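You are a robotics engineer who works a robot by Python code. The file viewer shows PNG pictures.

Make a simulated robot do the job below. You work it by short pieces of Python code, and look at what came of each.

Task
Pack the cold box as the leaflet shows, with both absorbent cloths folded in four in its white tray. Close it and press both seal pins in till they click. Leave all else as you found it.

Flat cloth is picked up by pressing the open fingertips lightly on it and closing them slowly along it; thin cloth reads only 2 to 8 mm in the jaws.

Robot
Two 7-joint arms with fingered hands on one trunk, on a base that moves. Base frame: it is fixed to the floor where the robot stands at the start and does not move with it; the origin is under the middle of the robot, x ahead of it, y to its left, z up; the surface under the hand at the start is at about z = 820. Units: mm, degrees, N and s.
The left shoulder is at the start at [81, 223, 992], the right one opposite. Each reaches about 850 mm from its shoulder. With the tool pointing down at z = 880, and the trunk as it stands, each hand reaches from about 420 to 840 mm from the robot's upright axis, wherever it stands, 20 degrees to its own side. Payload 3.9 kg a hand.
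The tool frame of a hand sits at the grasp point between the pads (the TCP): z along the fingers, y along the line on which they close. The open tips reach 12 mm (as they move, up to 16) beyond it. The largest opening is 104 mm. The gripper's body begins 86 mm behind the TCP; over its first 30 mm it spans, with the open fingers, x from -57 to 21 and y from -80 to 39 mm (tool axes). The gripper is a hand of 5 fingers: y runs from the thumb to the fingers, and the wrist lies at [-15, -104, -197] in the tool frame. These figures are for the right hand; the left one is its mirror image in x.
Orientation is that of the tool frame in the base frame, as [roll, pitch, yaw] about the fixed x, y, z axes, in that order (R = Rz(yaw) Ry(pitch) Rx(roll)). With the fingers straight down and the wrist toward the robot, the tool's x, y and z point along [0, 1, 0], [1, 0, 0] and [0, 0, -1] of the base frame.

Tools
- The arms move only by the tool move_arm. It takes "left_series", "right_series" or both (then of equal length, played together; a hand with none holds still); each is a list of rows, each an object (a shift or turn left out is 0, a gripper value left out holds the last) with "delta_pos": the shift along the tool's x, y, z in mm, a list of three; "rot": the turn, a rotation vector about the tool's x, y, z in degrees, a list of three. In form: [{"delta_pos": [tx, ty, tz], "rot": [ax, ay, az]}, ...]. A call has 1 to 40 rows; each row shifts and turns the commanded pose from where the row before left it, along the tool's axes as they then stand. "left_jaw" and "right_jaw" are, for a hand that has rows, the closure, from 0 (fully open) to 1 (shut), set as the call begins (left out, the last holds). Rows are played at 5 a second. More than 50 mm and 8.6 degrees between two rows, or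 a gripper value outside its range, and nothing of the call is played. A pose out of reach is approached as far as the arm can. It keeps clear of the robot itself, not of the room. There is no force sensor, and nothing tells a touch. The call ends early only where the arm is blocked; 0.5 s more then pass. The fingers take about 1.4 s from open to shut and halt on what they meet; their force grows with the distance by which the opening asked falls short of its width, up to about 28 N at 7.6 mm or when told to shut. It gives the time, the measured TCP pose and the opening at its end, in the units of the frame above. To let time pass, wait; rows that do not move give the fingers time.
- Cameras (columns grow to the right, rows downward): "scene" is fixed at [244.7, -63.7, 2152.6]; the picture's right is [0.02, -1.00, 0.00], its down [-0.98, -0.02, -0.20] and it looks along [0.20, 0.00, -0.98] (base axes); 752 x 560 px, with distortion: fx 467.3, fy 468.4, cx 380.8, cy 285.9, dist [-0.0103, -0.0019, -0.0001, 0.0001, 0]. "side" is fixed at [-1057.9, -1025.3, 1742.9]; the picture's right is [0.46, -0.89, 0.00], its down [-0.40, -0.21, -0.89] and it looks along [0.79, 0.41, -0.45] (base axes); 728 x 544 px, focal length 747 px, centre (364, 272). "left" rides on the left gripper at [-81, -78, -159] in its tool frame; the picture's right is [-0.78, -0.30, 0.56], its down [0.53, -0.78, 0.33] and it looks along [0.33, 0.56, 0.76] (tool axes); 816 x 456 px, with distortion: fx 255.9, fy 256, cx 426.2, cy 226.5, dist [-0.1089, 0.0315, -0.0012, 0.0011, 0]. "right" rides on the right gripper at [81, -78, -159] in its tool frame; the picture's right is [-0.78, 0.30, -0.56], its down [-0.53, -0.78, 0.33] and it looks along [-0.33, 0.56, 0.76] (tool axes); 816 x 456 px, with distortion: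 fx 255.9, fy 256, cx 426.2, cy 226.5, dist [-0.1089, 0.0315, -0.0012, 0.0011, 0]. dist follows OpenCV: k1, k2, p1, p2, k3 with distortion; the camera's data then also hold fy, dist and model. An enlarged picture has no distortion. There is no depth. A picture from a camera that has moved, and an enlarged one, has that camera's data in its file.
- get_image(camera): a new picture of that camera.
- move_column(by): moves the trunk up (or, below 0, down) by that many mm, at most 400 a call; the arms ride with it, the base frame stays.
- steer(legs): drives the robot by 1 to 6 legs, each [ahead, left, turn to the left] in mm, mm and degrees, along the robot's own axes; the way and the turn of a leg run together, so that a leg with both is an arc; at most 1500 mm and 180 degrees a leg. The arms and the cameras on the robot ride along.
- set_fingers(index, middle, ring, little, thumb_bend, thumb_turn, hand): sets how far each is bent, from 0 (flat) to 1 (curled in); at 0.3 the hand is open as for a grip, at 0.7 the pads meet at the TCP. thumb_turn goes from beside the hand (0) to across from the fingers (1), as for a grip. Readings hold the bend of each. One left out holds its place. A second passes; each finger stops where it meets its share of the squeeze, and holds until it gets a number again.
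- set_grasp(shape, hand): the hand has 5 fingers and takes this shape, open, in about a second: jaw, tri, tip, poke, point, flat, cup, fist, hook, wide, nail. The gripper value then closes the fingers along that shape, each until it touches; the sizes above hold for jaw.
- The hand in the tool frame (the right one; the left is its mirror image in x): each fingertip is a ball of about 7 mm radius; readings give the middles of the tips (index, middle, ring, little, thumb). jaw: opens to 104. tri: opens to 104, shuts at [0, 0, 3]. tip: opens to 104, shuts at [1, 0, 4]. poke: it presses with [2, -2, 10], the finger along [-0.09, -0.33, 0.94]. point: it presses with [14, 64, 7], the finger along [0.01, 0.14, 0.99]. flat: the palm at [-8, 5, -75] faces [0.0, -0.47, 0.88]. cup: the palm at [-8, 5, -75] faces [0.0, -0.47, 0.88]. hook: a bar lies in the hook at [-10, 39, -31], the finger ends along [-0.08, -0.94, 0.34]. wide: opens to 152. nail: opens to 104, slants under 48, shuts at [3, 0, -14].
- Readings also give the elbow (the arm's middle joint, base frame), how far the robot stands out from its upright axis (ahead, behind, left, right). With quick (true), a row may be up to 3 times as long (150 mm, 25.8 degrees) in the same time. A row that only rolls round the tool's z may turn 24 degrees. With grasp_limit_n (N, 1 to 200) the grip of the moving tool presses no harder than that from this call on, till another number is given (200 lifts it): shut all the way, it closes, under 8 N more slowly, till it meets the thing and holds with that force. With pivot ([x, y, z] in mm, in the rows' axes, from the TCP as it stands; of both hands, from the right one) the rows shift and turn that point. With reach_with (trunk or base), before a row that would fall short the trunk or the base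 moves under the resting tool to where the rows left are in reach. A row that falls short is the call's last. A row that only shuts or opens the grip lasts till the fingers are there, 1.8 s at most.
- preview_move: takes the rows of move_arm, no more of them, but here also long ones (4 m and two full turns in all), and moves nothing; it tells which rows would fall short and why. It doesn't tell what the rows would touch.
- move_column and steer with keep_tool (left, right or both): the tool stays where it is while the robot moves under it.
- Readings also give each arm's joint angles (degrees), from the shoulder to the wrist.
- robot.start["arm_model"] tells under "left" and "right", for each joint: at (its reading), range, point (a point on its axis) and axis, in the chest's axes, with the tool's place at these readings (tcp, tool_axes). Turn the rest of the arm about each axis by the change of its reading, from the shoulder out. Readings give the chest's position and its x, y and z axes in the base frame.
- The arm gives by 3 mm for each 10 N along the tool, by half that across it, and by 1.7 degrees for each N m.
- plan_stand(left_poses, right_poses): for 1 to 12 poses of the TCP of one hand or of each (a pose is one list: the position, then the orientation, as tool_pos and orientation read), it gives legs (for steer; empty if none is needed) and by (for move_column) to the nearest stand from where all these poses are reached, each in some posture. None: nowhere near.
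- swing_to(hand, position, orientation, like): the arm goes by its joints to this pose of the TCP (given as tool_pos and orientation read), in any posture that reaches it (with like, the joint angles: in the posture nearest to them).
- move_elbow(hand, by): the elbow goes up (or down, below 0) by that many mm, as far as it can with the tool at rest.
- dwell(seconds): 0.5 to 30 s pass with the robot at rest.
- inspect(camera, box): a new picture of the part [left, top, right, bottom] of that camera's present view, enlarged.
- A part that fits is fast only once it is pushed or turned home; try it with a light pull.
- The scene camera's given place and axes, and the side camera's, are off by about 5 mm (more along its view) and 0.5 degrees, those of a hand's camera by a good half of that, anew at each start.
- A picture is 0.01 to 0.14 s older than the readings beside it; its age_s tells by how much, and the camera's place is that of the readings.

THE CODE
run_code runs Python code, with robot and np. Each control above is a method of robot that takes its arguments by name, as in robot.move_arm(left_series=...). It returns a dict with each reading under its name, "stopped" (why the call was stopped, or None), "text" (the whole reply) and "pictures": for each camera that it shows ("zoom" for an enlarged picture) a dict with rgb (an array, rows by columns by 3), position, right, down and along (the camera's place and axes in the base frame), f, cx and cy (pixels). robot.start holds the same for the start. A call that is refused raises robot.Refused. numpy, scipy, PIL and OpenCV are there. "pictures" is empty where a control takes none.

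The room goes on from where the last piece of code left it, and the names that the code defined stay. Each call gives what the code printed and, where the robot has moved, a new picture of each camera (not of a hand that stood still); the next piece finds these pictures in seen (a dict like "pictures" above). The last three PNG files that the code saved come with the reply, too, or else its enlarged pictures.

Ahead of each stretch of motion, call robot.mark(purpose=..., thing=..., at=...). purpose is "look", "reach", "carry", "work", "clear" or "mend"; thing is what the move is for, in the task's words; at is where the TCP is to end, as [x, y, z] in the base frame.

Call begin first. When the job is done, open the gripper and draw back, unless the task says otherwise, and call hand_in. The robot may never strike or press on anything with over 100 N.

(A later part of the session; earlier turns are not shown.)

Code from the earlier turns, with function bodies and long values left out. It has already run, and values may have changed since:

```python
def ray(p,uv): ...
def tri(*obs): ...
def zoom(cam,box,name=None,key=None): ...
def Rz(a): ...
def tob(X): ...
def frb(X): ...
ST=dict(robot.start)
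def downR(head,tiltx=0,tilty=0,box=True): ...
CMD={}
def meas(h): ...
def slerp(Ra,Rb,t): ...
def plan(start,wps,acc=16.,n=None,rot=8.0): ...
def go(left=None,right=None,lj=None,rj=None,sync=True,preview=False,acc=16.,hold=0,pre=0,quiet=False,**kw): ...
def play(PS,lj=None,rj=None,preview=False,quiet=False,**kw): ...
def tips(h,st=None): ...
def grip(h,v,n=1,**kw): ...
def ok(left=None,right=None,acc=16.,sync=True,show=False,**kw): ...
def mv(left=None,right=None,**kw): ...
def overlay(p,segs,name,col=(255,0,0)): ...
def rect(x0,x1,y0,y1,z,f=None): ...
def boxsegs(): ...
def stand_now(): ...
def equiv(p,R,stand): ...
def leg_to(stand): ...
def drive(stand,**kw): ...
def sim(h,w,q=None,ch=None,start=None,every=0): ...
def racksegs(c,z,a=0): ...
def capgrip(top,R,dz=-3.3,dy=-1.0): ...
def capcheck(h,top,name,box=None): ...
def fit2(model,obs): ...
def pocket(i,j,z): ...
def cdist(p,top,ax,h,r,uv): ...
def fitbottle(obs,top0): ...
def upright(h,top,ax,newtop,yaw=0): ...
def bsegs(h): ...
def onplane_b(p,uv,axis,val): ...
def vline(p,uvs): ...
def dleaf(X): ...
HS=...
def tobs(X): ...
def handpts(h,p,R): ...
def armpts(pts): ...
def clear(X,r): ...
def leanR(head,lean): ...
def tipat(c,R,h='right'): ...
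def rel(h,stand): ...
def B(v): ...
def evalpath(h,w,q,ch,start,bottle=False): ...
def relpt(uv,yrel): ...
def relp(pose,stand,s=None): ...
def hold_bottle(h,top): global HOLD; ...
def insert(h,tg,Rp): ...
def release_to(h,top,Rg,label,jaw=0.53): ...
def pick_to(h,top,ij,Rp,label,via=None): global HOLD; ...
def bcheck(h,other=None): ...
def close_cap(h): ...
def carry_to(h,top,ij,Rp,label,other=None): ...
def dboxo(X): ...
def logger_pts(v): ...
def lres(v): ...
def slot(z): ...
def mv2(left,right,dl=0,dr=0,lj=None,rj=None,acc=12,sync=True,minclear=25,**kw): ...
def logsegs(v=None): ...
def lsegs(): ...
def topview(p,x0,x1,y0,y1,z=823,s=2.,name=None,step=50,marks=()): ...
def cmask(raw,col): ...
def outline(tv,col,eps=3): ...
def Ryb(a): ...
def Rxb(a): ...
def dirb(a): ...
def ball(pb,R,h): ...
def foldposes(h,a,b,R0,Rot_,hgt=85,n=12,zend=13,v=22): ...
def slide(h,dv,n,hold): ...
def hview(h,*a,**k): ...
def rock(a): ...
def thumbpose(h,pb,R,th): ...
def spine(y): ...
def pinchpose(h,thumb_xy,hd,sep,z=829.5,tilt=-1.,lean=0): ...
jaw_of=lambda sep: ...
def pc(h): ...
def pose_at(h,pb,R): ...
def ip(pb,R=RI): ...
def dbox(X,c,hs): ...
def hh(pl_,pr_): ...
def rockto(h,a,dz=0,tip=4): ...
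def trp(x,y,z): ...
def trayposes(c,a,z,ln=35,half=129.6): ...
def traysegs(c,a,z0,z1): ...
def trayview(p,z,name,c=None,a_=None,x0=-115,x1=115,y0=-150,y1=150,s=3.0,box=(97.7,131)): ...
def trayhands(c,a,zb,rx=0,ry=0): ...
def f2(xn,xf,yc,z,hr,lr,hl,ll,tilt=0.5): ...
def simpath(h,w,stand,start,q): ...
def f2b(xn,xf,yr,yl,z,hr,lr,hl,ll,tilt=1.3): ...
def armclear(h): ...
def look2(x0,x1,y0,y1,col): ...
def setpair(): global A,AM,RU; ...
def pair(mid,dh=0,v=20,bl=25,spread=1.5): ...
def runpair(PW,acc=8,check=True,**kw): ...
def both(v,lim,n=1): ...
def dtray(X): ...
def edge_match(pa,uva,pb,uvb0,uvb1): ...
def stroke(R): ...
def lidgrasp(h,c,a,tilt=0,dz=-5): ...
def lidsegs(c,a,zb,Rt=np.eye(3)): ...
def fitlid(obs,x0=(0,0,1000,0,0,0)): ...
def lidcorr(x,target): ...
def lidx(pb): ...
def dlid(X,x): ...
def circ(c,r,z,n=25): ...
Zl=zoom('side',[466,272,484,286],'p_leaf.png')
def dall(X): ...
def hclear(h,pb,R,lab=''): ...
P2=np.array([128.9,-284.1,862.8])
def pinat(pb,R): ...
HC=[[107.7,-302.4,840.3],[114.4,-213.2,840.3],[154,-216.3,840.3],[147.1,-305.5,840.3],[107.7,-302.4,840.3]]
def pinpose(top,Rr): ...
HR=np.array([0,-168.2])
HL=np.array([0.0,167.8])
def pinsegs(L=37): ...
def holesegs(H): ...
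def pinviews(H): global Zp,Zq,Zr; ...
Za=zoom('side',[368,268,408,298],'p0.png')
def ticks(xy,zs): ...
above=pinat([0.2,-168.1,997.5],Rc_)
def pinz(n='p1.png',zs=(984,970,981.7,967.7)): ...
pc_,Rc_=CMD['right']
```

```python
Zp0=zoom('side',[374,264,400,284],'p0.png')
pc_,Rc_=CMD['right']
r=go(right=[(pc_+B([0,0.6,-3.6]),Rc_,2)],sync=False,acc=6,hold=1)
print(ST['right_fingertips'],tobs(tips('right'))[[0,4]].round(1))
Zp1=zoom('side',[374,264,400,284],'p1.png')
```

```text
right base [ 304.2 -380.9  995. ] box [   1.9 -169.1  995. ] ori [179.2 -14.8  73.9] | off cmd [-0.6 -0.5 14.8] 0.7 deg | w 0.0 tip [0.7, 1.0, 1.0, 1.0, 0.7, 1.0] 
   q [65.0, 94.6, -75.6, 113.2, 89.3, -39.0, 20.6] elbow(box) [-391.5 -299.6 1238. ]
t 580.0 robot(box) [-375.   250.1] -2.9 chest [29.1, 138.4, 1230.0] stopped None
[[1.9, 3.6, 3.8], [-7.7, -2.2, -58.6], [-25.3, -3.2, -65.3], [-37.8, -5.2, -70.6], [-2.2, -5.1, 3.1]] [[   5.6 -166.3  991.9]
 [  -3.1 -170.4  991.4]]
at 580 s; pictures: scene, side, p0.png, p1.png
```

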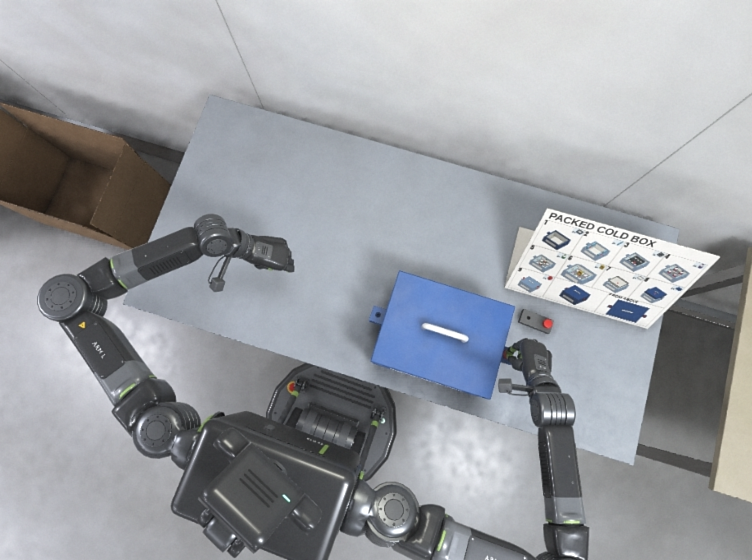

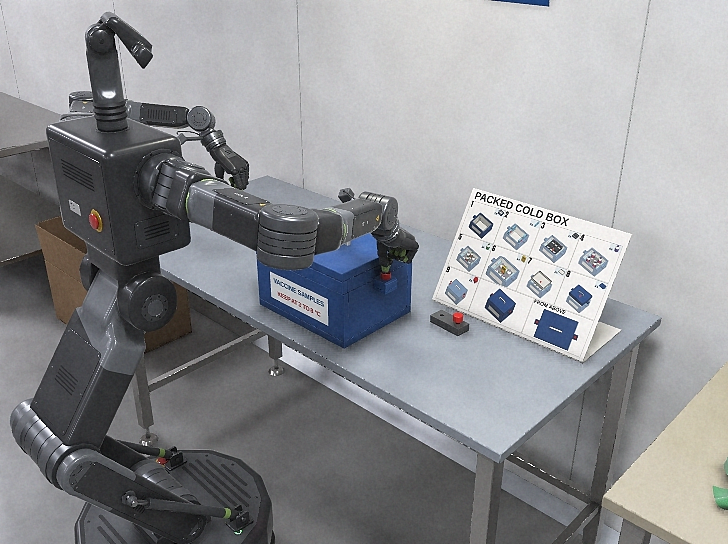

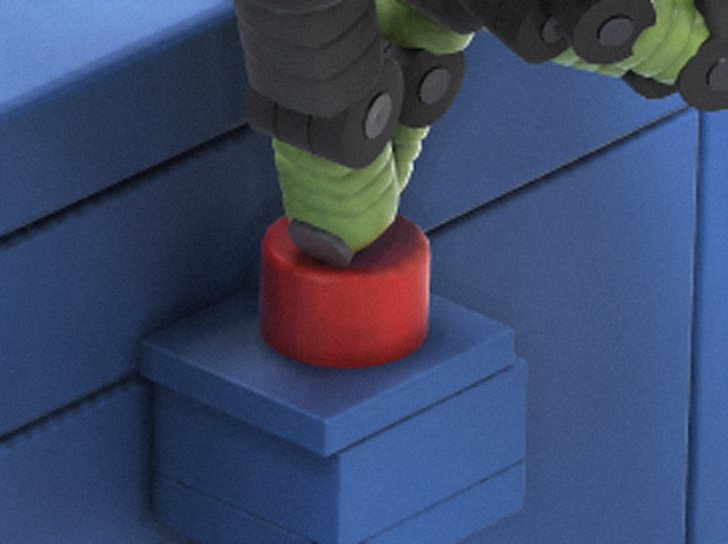

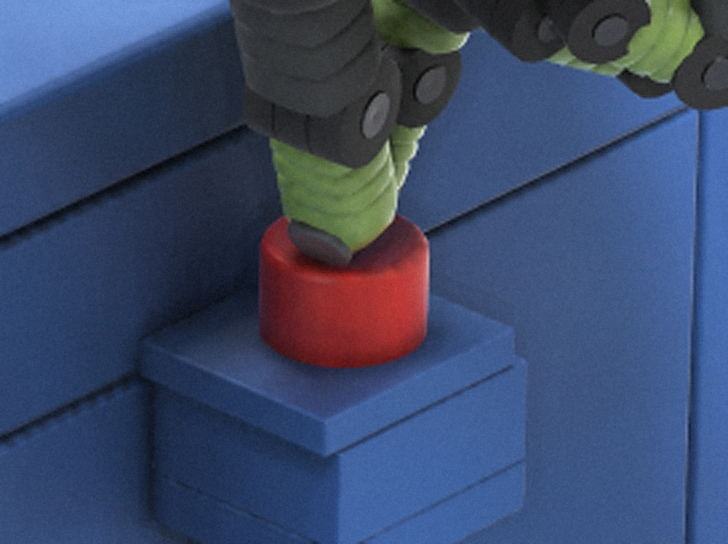

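```python
pc_,Rc_=CMD['right']
r=go(right=[(pinat([1,-168.6,994.5],Rc_),Rc_,8)],sync=False,acc=10,quiet=True)
r=go(right=[(pinat([0.2,-168.8,979],Rc_),Rc_,6)],sync=False,acc=8,pre=3,rj=jaw_of(48))
Zp0=zoom('side',[374,264,400,284],'p0.png')
r=grip('right',1.0,1,grasp_limit_n=14)
pc_,Rc_=CMD['right'];p,R=meas('right');print('off',(p-pc_).round(1))
r=go(right=[(pc_+B([0,0,2.6]),Rc_,1.3)],sync=False,acc=6,hold=1)
Zp1=zoom('side',[374,264,400,284],'p1.png')
```

```text
right base [ 302.2 -380.4  983.1] box [  -0.1 -169.1  983.1] ori [179.7 -15.2  74. ] | off cmd [-0.1  0.6  0.8] 0.1 deg | w 32.8 tip [0.57, 0.93, 0.95, 0.96, 0.58, 1.0] 
   q [63.7, 95.0, -76.3, 113.6, 89.4, -37.3, 20.2] elbow(box) [-393.4 -300.2 1239. ]
t 583.5 robot(box) [-375.   250.1] -2.9 chest [32.6, 135.3, 1229.9] stopped None
right w 20.0 [0.62, 0.95, 0.97, 0.98, 0.63, 1.0] [[-0.3, 17.1, 4.3], [-8.1, -2.8, -50.2], [-24.6, -8.0, -57.8], [-35.6, -8.0, -63.9], [-0.2, -15.6, 2.4]] pos [302.4, -380.6, 982.3] None t 584.7
off [0.1 0.4 0. ]
right base [ 302.  -380.8  983. ] box [  -0.2 -169.6  983. ] ori [179.9 -15.2  73.9] | off cmd [-0.3  0.2 -1.9] 0.3 deg | w 19.1 tip [0.62, 1.0, 1.0, 1.0, 0.64, 1.0] 
   q [63.7, 95.0, -76.3, 113.5, 89.5, -37.5, 20.1] elbow(box) [-393.4 -300.2 1239. ]
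t 585.5 robot(box) [-375.   250.1] -2.9 chest [32.9, 135.0, 1229.9] stopped None
at 586 s; pictures: scene, right, side, p0.png, p1.png
```

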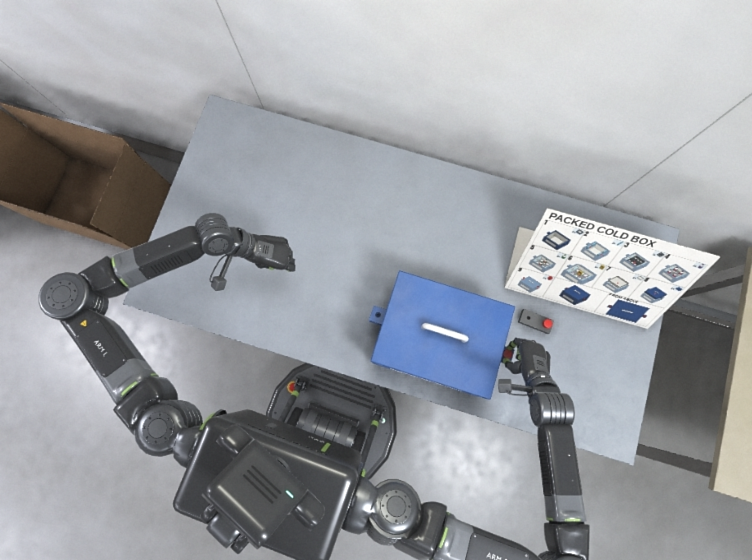

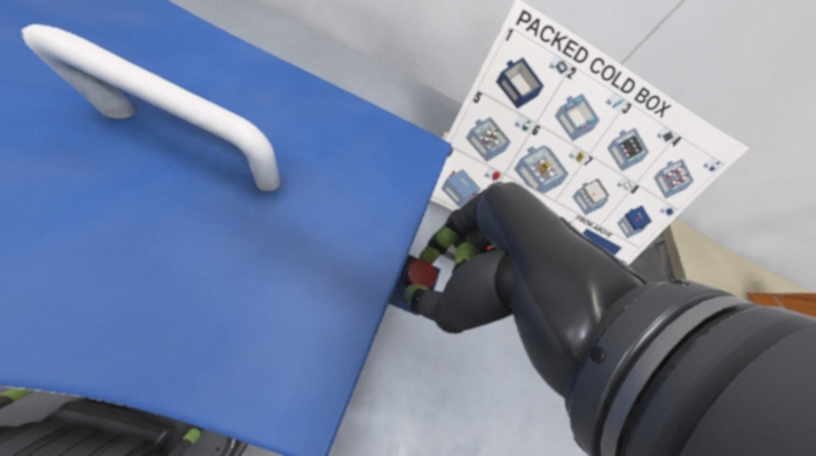

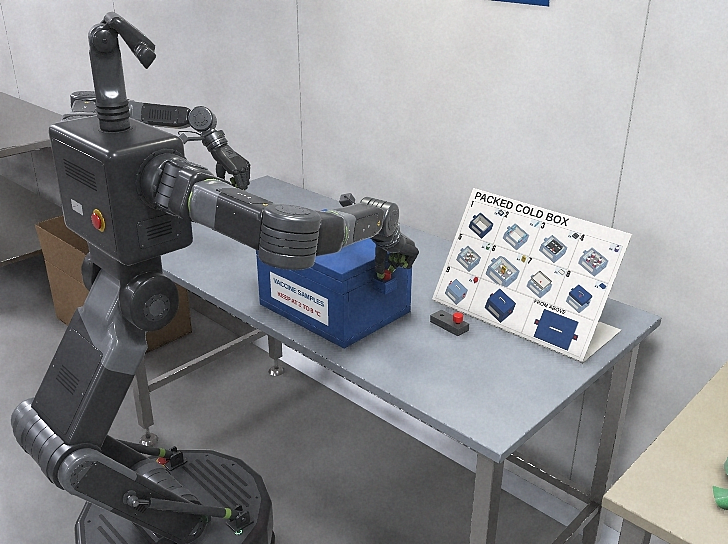

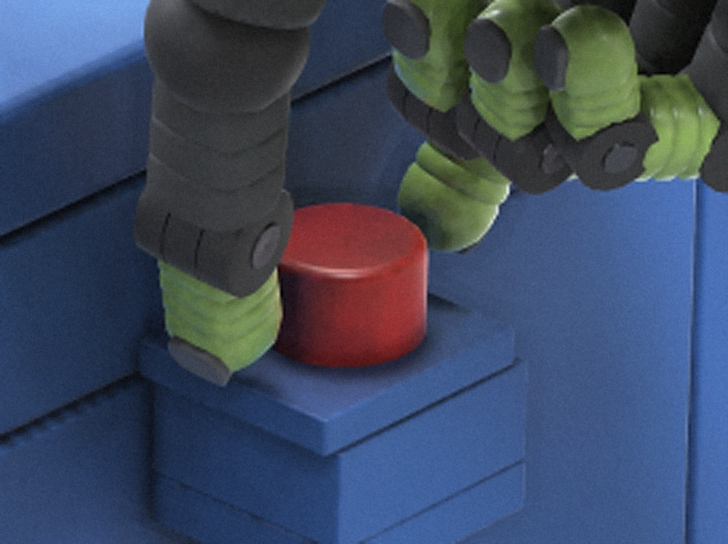

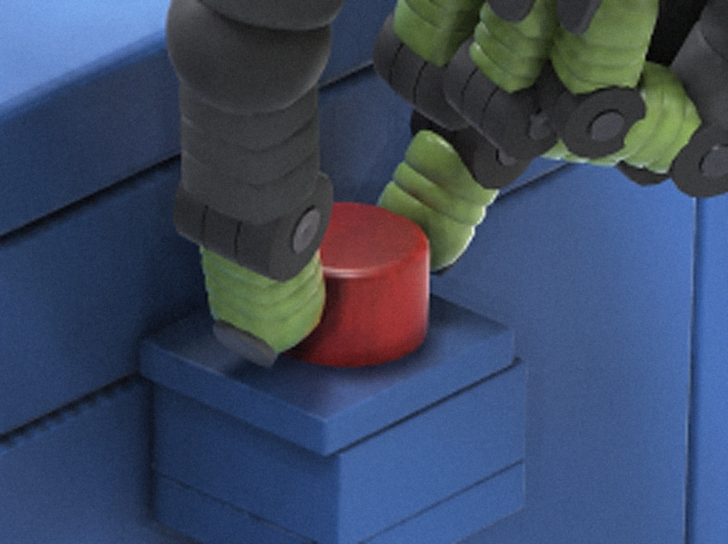

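```python
Zk=zoom('side',[370,240,425,281],'p0.png');Zk2=zoom('scene',[495,330,555,375],'p1.png');pk,Rk=meas('right')
print(ST['right_fingertips'])
```

```text
[[-0.3, 17.1, 4.3], [-7.5, -3.3, -56.6], [-24.7, -5.7, -64.3], [-36.7, -6.6, -70.1], [-0.2, -15.6, 2.4]]
at 586 s; pictures: p0.png, p1.png
```

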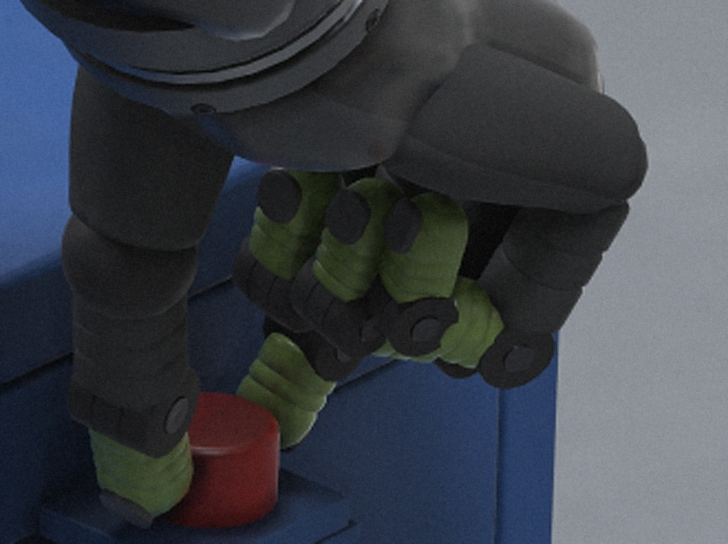

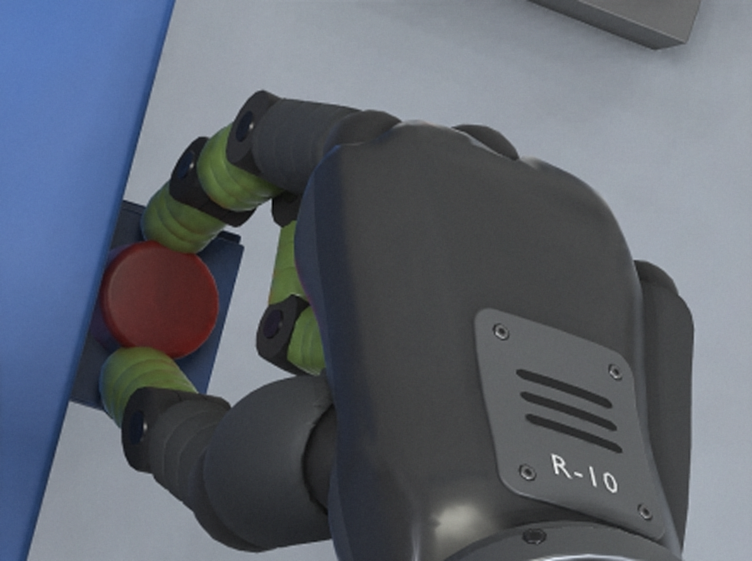

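```python
def ontool(pic,uv,xt):
    c,d=ray(pic,uv);c=Rk.T@(c-pk);d=Rk.T@d;return c+d*(xt-c[0])/d[0]
for nm,uv,xs in[('littlePIP',(518,359),(-44,-48)),('littleDIP',(426,330),(-43,-47)),('ringPIP',(457,352),(-28,-32)),('ringDIP',(370,335),(-30,-33)),('idxDIP',(342,354),(-5,-7)),('thumbIP',(177,414),(-6,-9))]:
    print(nm,[ontool(Zk,uv,x).round(1) for x in xs])
print('midDIP',ontool(Zk2,(273,324),-2).round(1),'midPIP?',ontool(Zk2,(283,205),-3).round(1),'idxPIP',ontool(Zk2,(245,127),12).round(1),'idxDIP',ontool(Zk2,(186,162),8).round(1))
```

```text
littlePIP [array([-44. ,  18.1, -37.1]), array([-48. ,  11.7, -42.5])]
littleDIP [array([-43. , -10.2, -54.3]), array([-47. , -16.5, -59.5])]
ringPIP [array([-28. ,  24.3, -25.2]), array([-32. ,  18. , -30.5])]
ringDIP [array([-30. ,  -6.2, -42.8]), array([-33. , -10.8, -46.7])]
idxDIP [array([-5. , 25.3, -8.8]), array([ -7. ,  22.3, -11.4])]
thumbIP [array([ -6. , -20.1, -15.3]), array([ -9. , -24.5, -19.2])]
midDIP [ -2.   -2.  -38.1] midPIP? [ -3.   21.9 -29.2] idxPIP [ 12.   33.  -34.6] idxDIP [ 8.  26.8 -8.7]
at 586 s; pictures: none, as the robot has not moved
```

```python
HS_old=HS.copy()
HS=np.array([[1,20,3,8],[2,26,-9,9],[4,33,-35,10],[12,22,-80,15],[-45,12,-85,15],[-10,22,-28,9],[-25,22,-28,9],[-29,22,-26,6.5],[-41,17,-38,9],[-10,-2,-38,9],[-25,-2,-40,9],
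 [0,-20,2,9],[0,-25,-15,11],[0,-36,-42,13],[3,-45,-60,18],[5,-48,-95,22],[-15,-15,-105,40],[-15,-60,-138,43],[-15,-104,-197,55],[81,-78,-159,28],[40,-85,-168,16]],float)
def dall(X): return np.minimum.reduce([dbox(X,(0,0,917),(116.5,149,96)),dbox(X,(0,0,954.5),(21,188,13)),dbox(X,(0,0,1036),(8,58,23))])
dcold=dall
RP2=downR(50,0,-20);REL=downR(10,0,-20)
for hd,ti,le in[(10,0,-20),(15,0,-20),(10,0,-24),(15,0,-16)]:hclear('right',(0,168.5,989),downR(hd,ti,le),str((hd,le)))
p,R=meas('right')
g2=pinat([128.9,-284.2,858.2],RP2)
w1=[(p+B([0,-2,20]),R,10,8),(frb([40,-225,1010]),slerp(R,RP2,0.25),35,35),(frb([120,-282,945]),RP2,35,30),(g2+B([0,0,30]),RP2,18)]
q,e=simpath('right',w1,stand_now(),(p,R),ST['right_joint angles']);print(ok(right=w1))
q,e=simpath('right',[(g2,RP2,9)],stand_now(),e,q)
hovL=pinat([0,167.8,1010],REL)
for zt,lm in((1068,0),(1068,-10),(1068,-20)):
    w2=[(g2+B([0,0,24]),RP2,7,2),(g2+B([0,0,80]),RP2,28,30),(frb([105,-225,zt]),downR(40,0,lm),42,60),(frb([70,40,zt]),downR(20,0,lm),45,60),(frb([15,172,zt-8]),downR(10,0,(lm-20)/2),35,30),(hovL,REL,15)]
    q2,e2=simpath('right',w2,stand_now(),e,q)
    q3,e3=simpath('right',[(hovL+B([0,0,-25]),REL,5)],stand_now(),e2,q2)
```

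```text
(10, -20) clear [ 10  20  31  62  57  15   6   5  17  18  15   6   9  18  29  58  49  75 120 138 139]
    (15, -20) clear [ 10  20  34  63  57  17   7   6  17  18  15   5   7  16  26  55  48  73 117 131 134]
    (10, -24) clear [ 10  20  33  65  59  17   8   7  18  20  17   6  10  20  30  59  50  77 120 140 140]
    (15, -16) clear [ 10  21  32  61  55  15   5   4  15  16  13   5   6  14  24  54  46  73 117 130 133]
   right n 15 hand-box 11 arm-box 137 err 0.1 margins [103.  52.  71.  31.  48.  69.  91.] end q [ 58.  68. -71.  65. 116. -43. -81.] elb [-267. -273. 1162.]
True
   right n 4 hand-box 45 arm-box 119 err 0.0 margins [113.  80.  76.  59.  46.  72.  87.] end q [ 55.  65. -71.  61. 118. -41. -85.] elb [-261. -267. 1148.]
   right n 23 hand-box 7 arm-box 106 err 0.2 margins [82. 46. 55. 17. 46.  9. 88.] end q [  87.   23.  -92.  127.   47. -106.   79.] elb [ -73.  -97. 1212.]
   right n 6 hand-box 5 arm-box 94 err 0.0 margins [ 84.  46.  52.  17. 118.  10.  92.] end q [  84.   23.  -95.  126.   43. -104.   80.] elb [ -74.  -97. 1198.]
   right n 23 hand-box 7 arm-box 90 err 0.2 margins [84. 46. 58. 17. 46.  7. 88.] end q [  83.   23.  -89.  127.   45. -108.   77.] elb [ -75.  -97. 1194.]
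   right n 6 hand-box 5 arm-box 80 err 0.0 margins [ 87.  46.  55.  17. 120.   7.  94.] end q [  81.   23.  -92.  126.   41. -106.   78.] elb [ -77.  -98. 1180.]
   right n 23 hand-box 7 arm-box 72 err 0.2 margins [87. 46. 62. 17. 46.  3. 88.] end q [  78.   23.  -85.  127.   42. -111.   73.] elb [ -78.  -96. 1171.]
   right n 6 hand-box 5 arm-box 64 err 0.0 margins [ 92.  46.  59.  17. 123.   4.  98.] end q [  76.   23.  -88.  126.   38. -109.   74.] elb [ -82.  -97. 1158.]
at 586 s; pictures: scene, side
```

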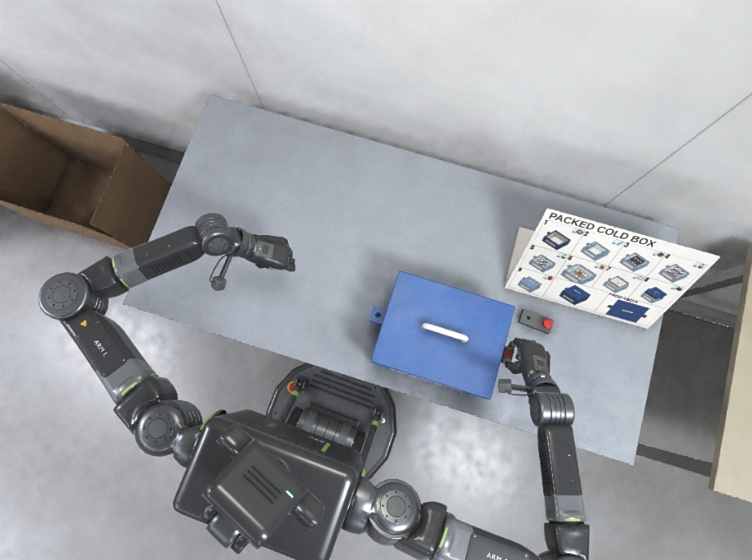

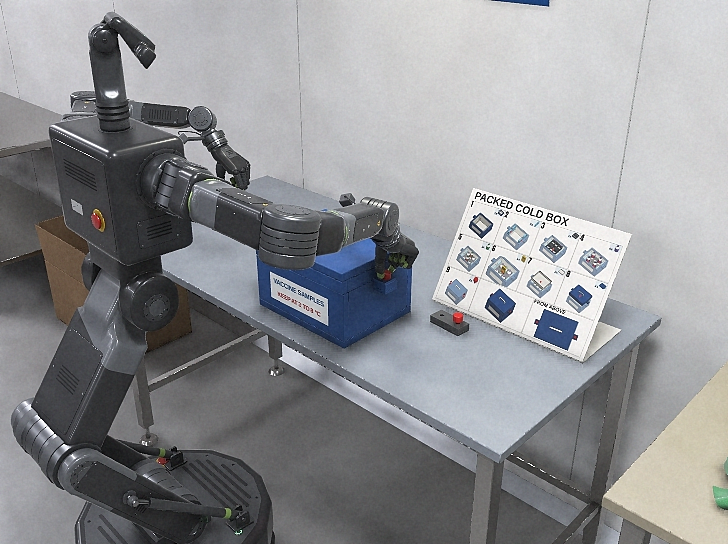

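```python
robot.mark(purpose='reach',thing='seal pin',at=[float(v) for v in g2.round(0)])
pc_,Rc_=CMD['right']
w1=[(p+B([0,-2,20]),R,10,8),(frb([40,-225,1010]),slerp(R,RP2,0.25),35,35),(frb([120,-282,945]),RP2,35,30),(g2+B([0,0,30]),RP2,18,10),(g2,RP2,9)]
CMD['right']=(pc_,Rc_)
PS=[(pc_+B([0,0,-2.4]),Rc_)]*3;PS+=plan(PS[-1],w1,12);PS+=[PS[-1]]
r=play(dict(right=PS),rj=jaw_of(56))
print(tobs(tips('right'))[[0,4]].round(1))
segs=[circ(P2,12,862.8),[frb(c) for c in HC]]+[[t] for t in tips('right')[[0,4]]]
Zp=zoom('side',[430,290,490,335],'p_side.png');overlay(Zp,segs,'p_side.png',(0,255,255))
Zq=zoom('scene',[522,303,572,341],'p_scene.png');overlay(Zq,segs,'p_scene.png',(0,255,255))
Zr=zoom('right',[365,235,485,325],'a_right.png');overlay(Zr,segs,'a_right.png',(0,255,255))
```

```text
right base [ 392.8 -525.7  861.8] box [ 127.3 -283.6  861.8] ori [-179.9   19.9  123.9] | off cmd [-0.7  0.1  0.4] 0.1 deg | w 40.5 tip [0.53, 0.93, 0.95, 0.96, 0.54, 1.0] 
   q [56.4, 66.9, -73.0, 63.2, 118.9, -40.0, -84.5] elbow(box) [-262.2 -271.6 1153. ]
t 590.6 robot(box) [-375.   250.1] -2.9 chest [33.5, 134.9, 1230.0] stopped None
[[ 146.3 -262.6  858.4]
 [ 110.8 -306.7  859.7]]
at 591 s; pictures: scene, right, side, p_side.png, p_scene.png, a_right.png
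```

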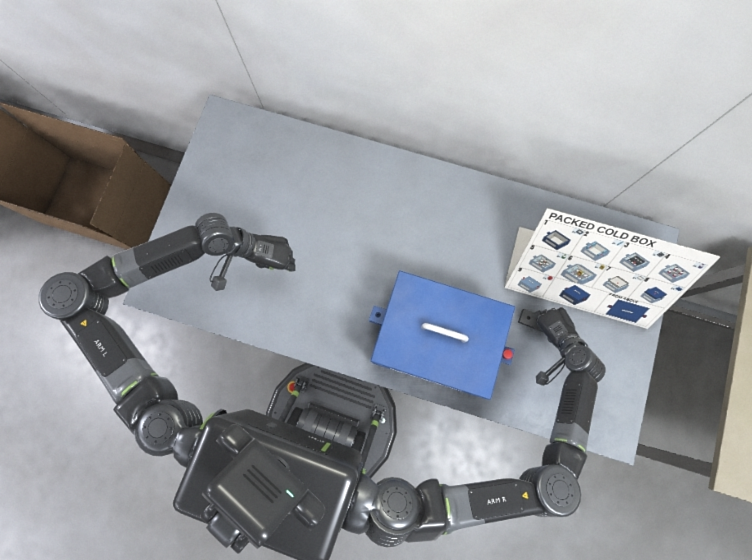

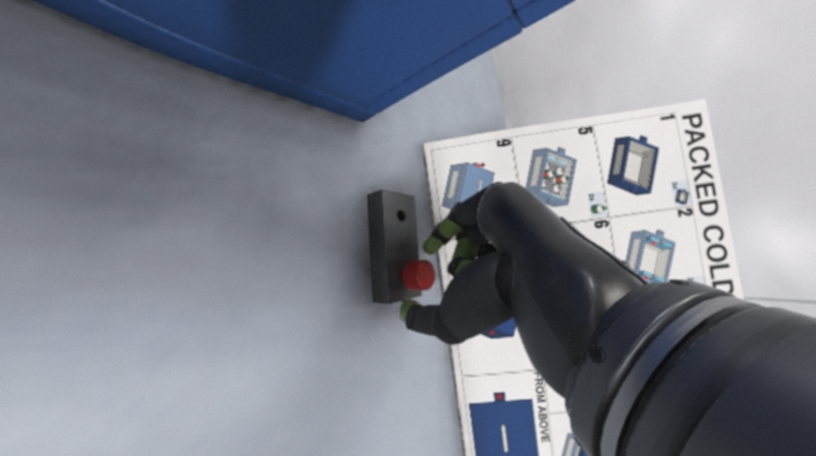

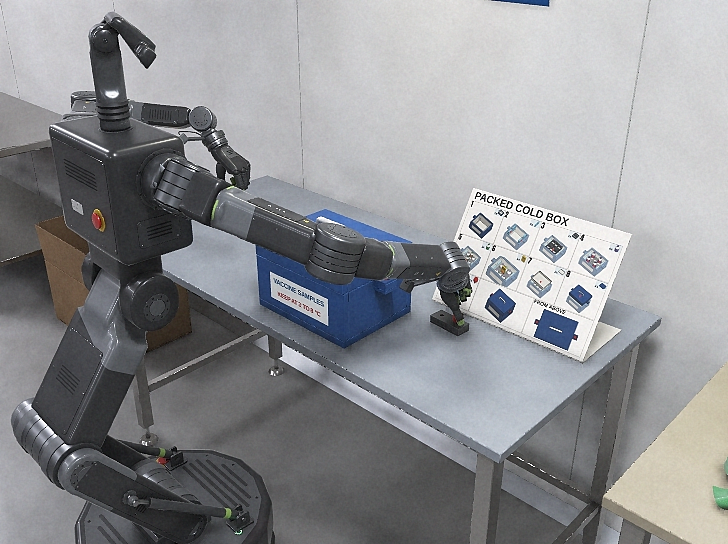

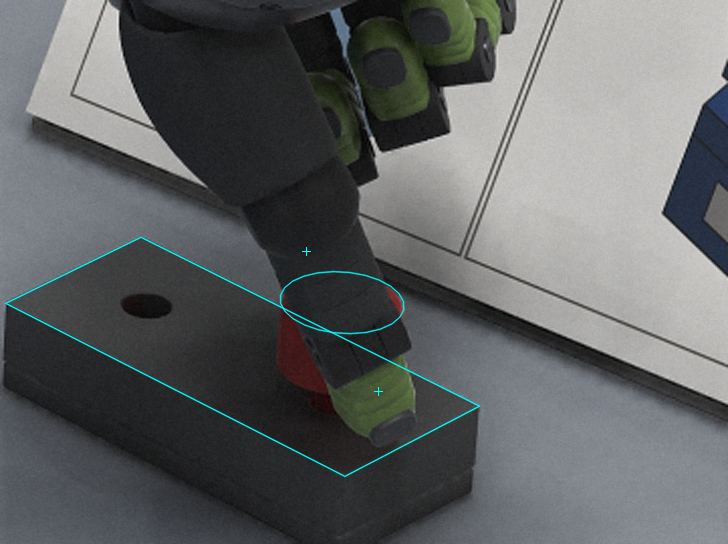

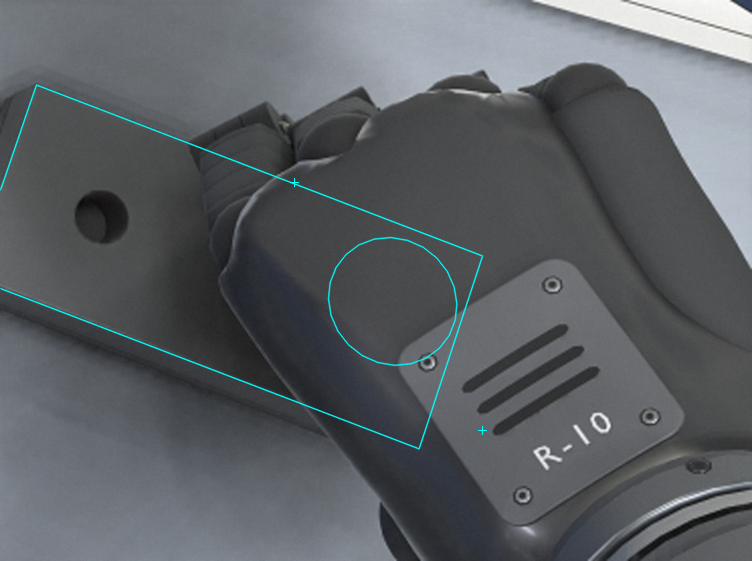

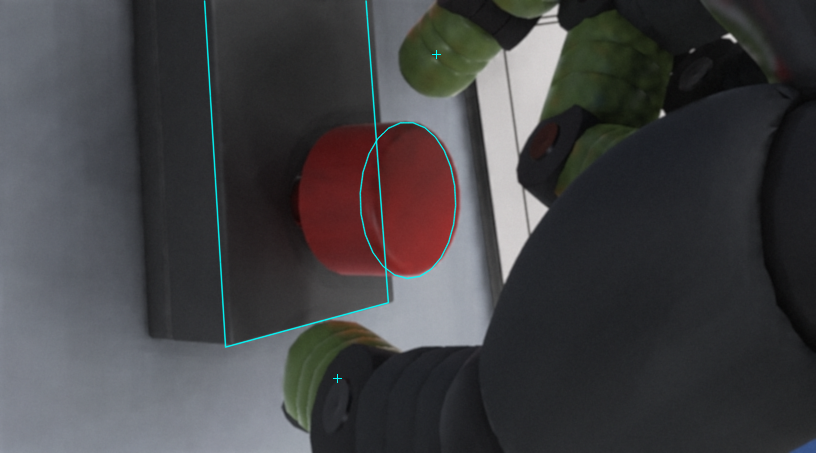

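```python
r=grip('right',1.0,1,grasp_limit_n=16)
print(tobs(tips('right'))[[0,4]].round(1))
Zr0=zoom('right',[365,235,485,325]);overlay(Zr0,segs[:2]+[circ(P2,12,848.8)],'p0.png',(0,255,255))
p,R=meas('right')
PT=R.T@(frb([128.9,-284.2,862.8])-p);PA=R.T@np.array([0,0,1.])
REL=Rz(-40)@R
hovL=pinpose([HL[0],HL[1]+0.5,1012],REL)
w2=[(p+B([0,0,24]),R,7,2),(p+B([0,0,80]),R,28,30),(frb([105,-225,1068]),downR(40,0,0),42,60),(frb([70,40,1068]),downR(20,0,0),45,60),(frb([15,176,1060]),downR(10,0,-10),35,30),(hovL+B([0,1,12]),REL,15,8),(hovL,REL,8)]
ps=plan((p,R),w2,10);poseL=meas('left')
for a in ps:
    X,r_=handpts('right',*a);tp=tobs(np.array([a[0]+a[1]@(PT-36*PA),a[0]+a[1]@(PT-7*PA)]));print(tob(a[0]).round(),(dall(X)-r_).min().round(),np.argmin(dall(X)-r_),(dall(tp)-[4,12]).round(),'hh',round(hh(poseL,a)))
simpath('right',w2,stand_now(),(p,R),ST['right_joint angles']);print(ok(right=w2,acc=10))
```

```text
right w 17.8 [0.63, 0.97, 0.99, 1.0, 0.62, 1.0] [[-0.6, 14.8, 3.9], [-8.9, -3.6, -52.7], [-23.8, -7.4, -60.4], [-35.4, -7.9, -66.8], [0.2, -18.4, 3.0]] pos [392.8, -525.7, 861.8] None t 592.4
[[ 138.2 -273.4  858.3]
 [ 116.1 -298.2  858.9]]
[ 127. -284.  867.] 47.0 19 [132. 124.] hh 632
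[ 127. -284.  874.] 49.0 19 [132. 124.] hh 632
[ 127. -284.  881.] 52.0 19 [132. 124.] hh 632
[ 127. -284.  889.] 56.0 19 [132. 124.] hh 631
[ 127. -284.  907.] 66.0 19 [132. 124.] hh 629
[ 127. -282.  933.] 77.0 3 [130. 122.] hh 627
[ 123. -272.  967.] 74.0 3 [118. 111.] hh 619
[ 116. -255. 1004.] 71.0 2 [98. 94.] hh 610
[ 110. -234. 1039.] 66.0 1 [75. 75.] hh 599
[ 102. -200. 1062.] 52.0 0 [42. 55.] hh 572
[  96. -158. 1068.] 44.0 0 [18. 37.] hh 532
[  90. -114. 1068.] 44.0 0 [18. 37.] hh 486
[  85.  -71. 1068.] 44.0 0 [18. 37.] hh 439
[  79.  -27. 1068.] 43.0 12 [18. 37.] hh 393
[  72.   15. 1068.] 36.0 12 [17. 37.] hh 349
[  62.   53. 1067.] 27.0 11 [16. 36.] hh 308
[  51.   87. 1065.] 25.0 11 [14. 34.] hh 271
[  38.  119. 1063.] 39.0 0 [12. 32.] hh 237
[  25.  151. 1061.] 38.0 11 [12. 30.] hh 207
[  13.  173. 1052.] 33.0 11 [23. 28.] hh 180
[   6.  173. 1038.] 22.0 11 [21. 18.] hh 167
[   1.  171. 1026.] 13.0 11 [17. 10.] hh 159
[  -1.  170. 1017.] 8.0 11 [10.  8.] hh 155
[  -1.  170. 1011.] 8.0 11 [4. 7.] hh 154
   right n 24 hand-box 8 arm-box 111 err 0.2 margins [80. 46. 53. 17. 45. 10. 87.] end q [  88.   23.  -94.  127.   48. -104.   81.] elb [ -72.  -96. 1219.]
True
at 592 s; pictures: scene, right, side, p0.png
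```

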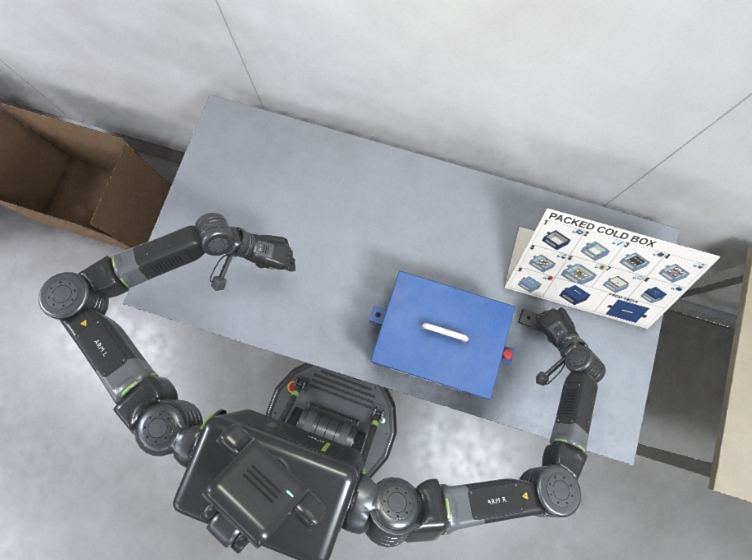

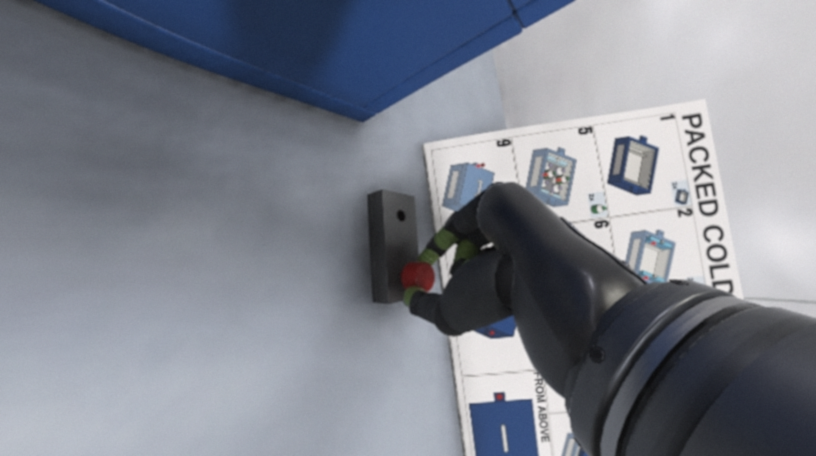

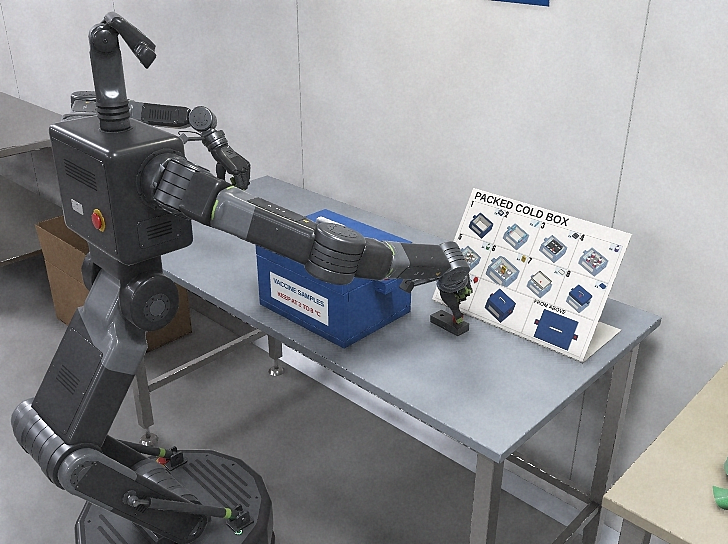

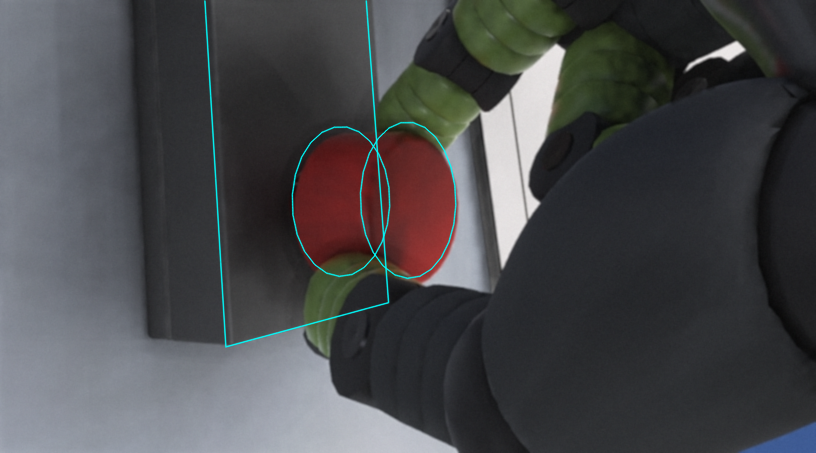

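```python
w2=[(p+B([0,0,24]),R,7,2),(p+B([0,0,80]),R,28,30),(frb([105,-225,1074]),downR(40,0,0),42,60),(frb([70,40,1074]),downR(20,0,0),45,60),(frb([15,178,1068]),downR(10,0,-10),35,30),(hovL+B([0,1.5,14]),REL,15,8),(hovL,REL,8)]
robot.mark(purpose='carry',thing='seal pin',at=[float(v) for v in hovL.round(0)])
mv(right=w2,acc=10,hold=1)
print('arm clear',armclear('right'),ST['right_fingertips'])
def pinviewsL():
    global Zr,Zl,Zq
    Zr=zoom('right',[345,235,465,325],'a_right0.png');overlay(Zr,pinsegs(35.5)+holesegs(HL),'a_right.png',(0,255,255))
    Zl=zoom('left',[390,30,480,100]);overlay(Zl,pinsegs(35.5)+holesegs(HL),'a_left.png',(0,255,255))
pinviewsL()
```

```text
right base [ 396.3  -54.1 1011.6] box [  -0.4  170.4 1011.6] ori [-179.7   19.9   84.1] | off cmd [0.6 0.5 0.6] 0.2 deg | w 17.6 tip [0.63, 1.0, 1.0, 1.0, 0.62, 1.0] 
   q [92.8, 22.6, -98.3, 127.6, 50.3, -101.5, 84.1] elbow(box) [ -68.   -93.6 1242. ]
t 598.5 robot(box) [-375.   250.1] -2.9 chest [34.3, 137.0, 1232.1] stopped None
arm clear 131.3730751442077 [[0.5, 15.3, 4.6], [-8.2, -2.1, -59.2], [-25.0, -4.0, -65.9], [-37.6, -5.7, -69.9], [0.2, -18.4, 3.0]]
at 598 s; pictures: scene, right, side, a_right0.png, a_right.png, a_left.png
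```

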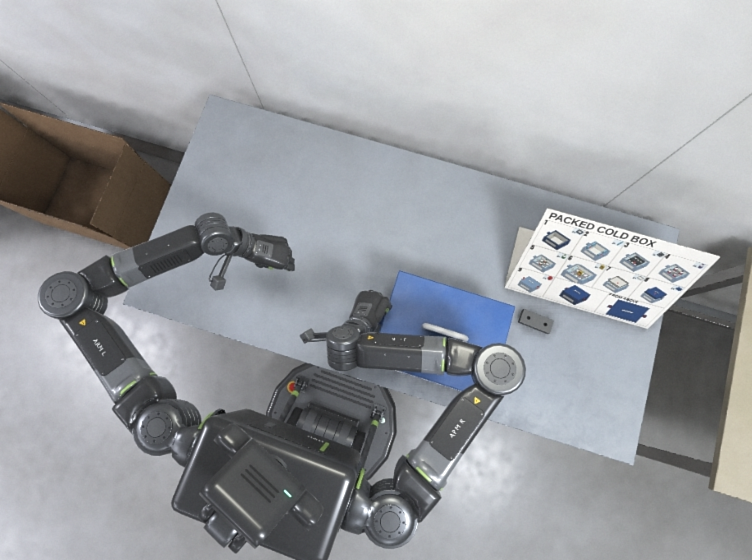

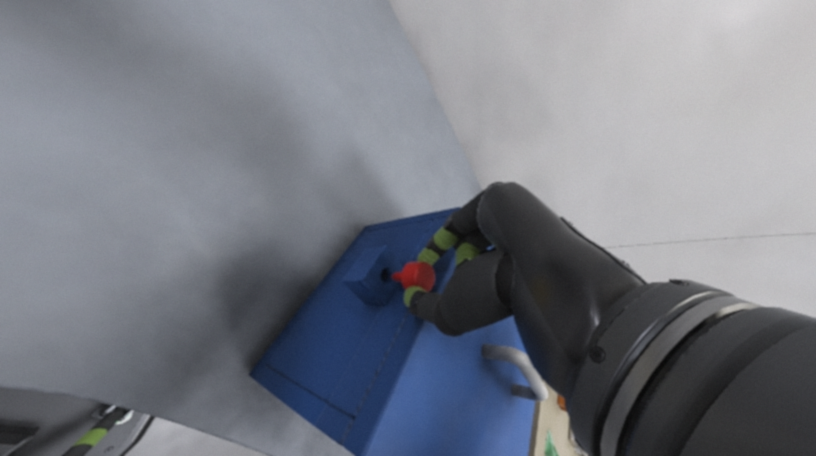

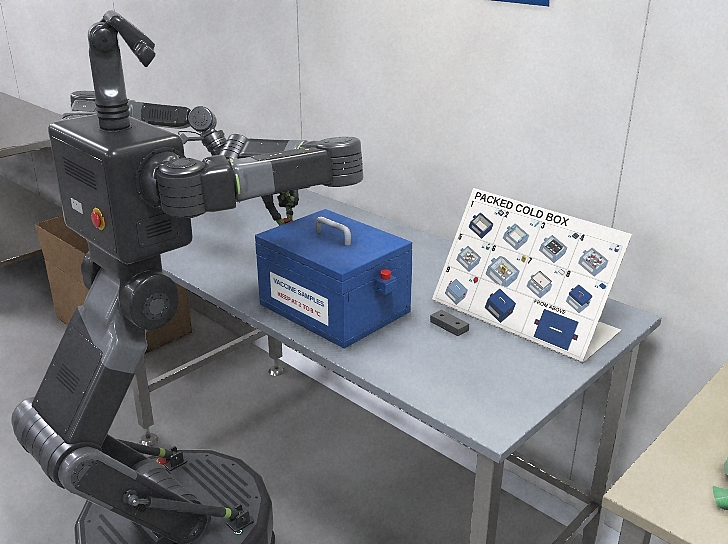

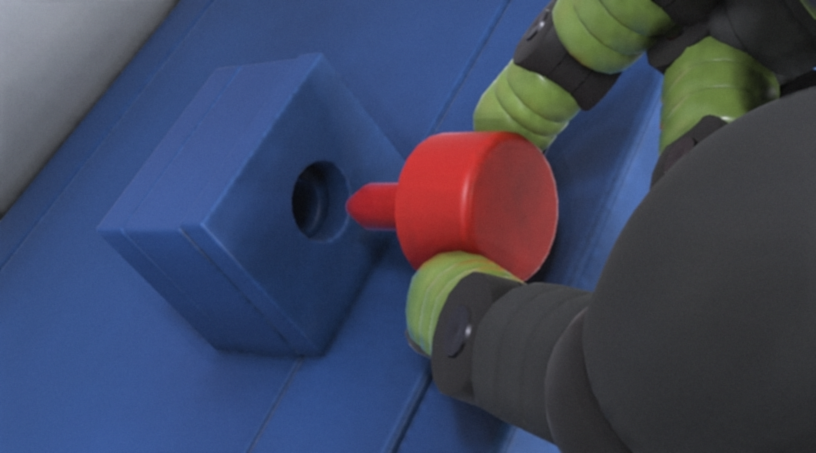

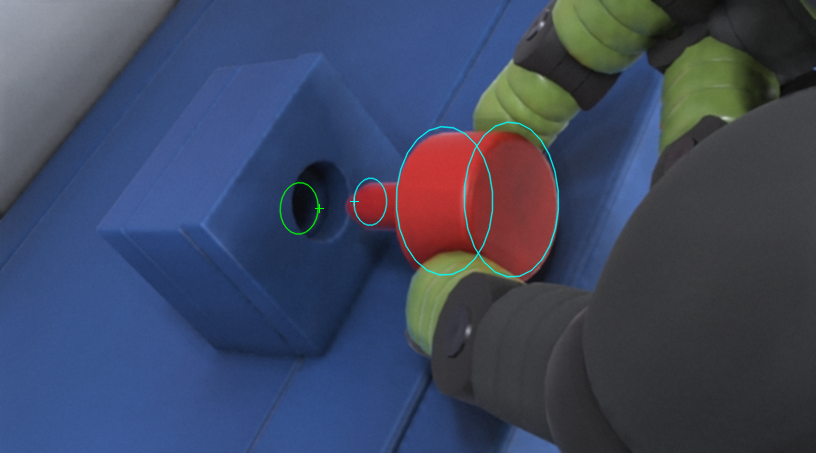

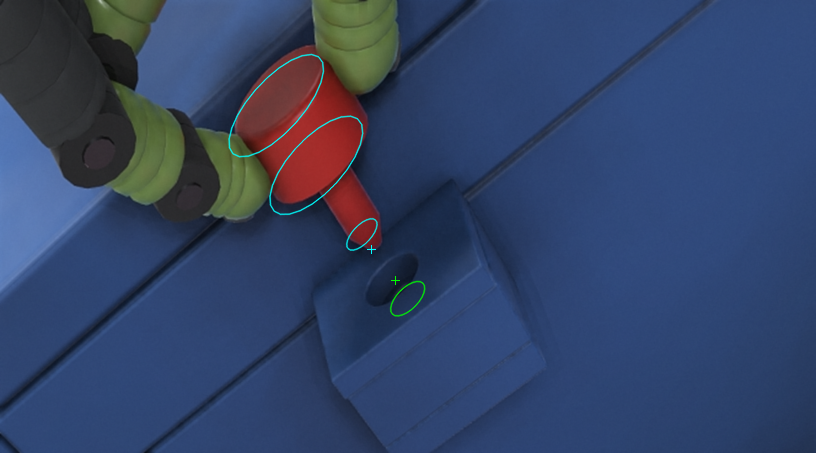

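```python
out={}
for nm,a,b in[('tip',(351,207),(375.5,244)),('lidhole',(321,201),(391.5,279)),('top',(511,207),(279,96)),('earNL',(202,223),(492,272)),('earFL',(321,54),(335,381))]:
    X,e=tri((Zr,a),(Zl,b));out[nm]=tob(X);print(nm,tob(X).round(1),e.round(1))
for nm,a,b,z in[('tip',(351,207),(375.5,244),976.8),('lidhole',(321,201),(391.5,279),968.3),('top',(511,207),(279,96),1012.5)]:
    print(nm,onplane_b(Zr,a,2,z).round(1),onplane_b(Zl,b,2,z).round(1))
p,R=meas('right');print('model top',tob(p+R@PT),'tip',tob(p+R@(PT-35.5*PA)))
```

```text
tip [ -1.  169.  977.4] [0. 0.]
lidhole [  0.3 169.2 969. ] [0. 0.]
top [  -1.3  169.  1013.3] [0.1 0.1]
earNL [-19.3 186.4 966.8] [1.4 1.4]
earFL [ 20.1 186.4 968.5] [0.4 0.4]
tip [ -0.6 168.5 976.8] [ -0.8 167.8 976.8]
lidhole [  0.8 168.6 968.3] [  0.5 167.9 968.3]
top [  -0.9  168.4 1012.5] [  -0.9  166.8 1012.5]
model top [   0.5  168.9 1012.6] tip [  0.3 168.9 977.1]
at 598 s; pictures: none, as the robot has not moved
```

```python
p,R=meas('right');pc_,Rc_=CMD['right']
robot.mark(purpose='work',thing='seal pin',at=[float(v) for v in frb([0,169,989]).round(0)])
w=[(pc_+B([0.9,-0.3,-6]),Rc_,4,2),(pc_+B([0.9,-0.3,-24]),Rc_,4)]
mv(right=w,acc=6,hold=1,sync=False)
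p,R=meas('right');print('model top',tob(p+R@PT),ST['right_fingertips'])
pinviewsL()
Zk=zoom('side',[255,190,315,235],'p0.png')
```

```text
right base [397.1 -54.5 988.4] box [  0.5 170.3 988.4] ori [-179.9   19.9   84. ] | off cmd [0.6 0.6 1.4] 0.1 deg | w 17.8 tip [0.63, 1.0, 1.0, 1.0, 0.61, 1.0] 
   q [90.2, 22.4, -100.8, 126.9, 46.4, -100.4, 85.0] elbow(box) [ -68.   -93.6 1227. ]
t 600.3 robot(box) [-375.   250.1] -2.9 chest [34.3, 137.2, 1232.1] stopped None
model top [  1.3 168.8 989.4] [[0.5, 15.3, 4.6], [-8.2, -2.1, -59.2], [-25.0, -4.0, -65.9], [-37.6, -5.7, -69.9], [1.7, -17.9, 2.7]]
at 600 s; pictures: scene, right, side, a_right.png, a_left.png, p0.png
```

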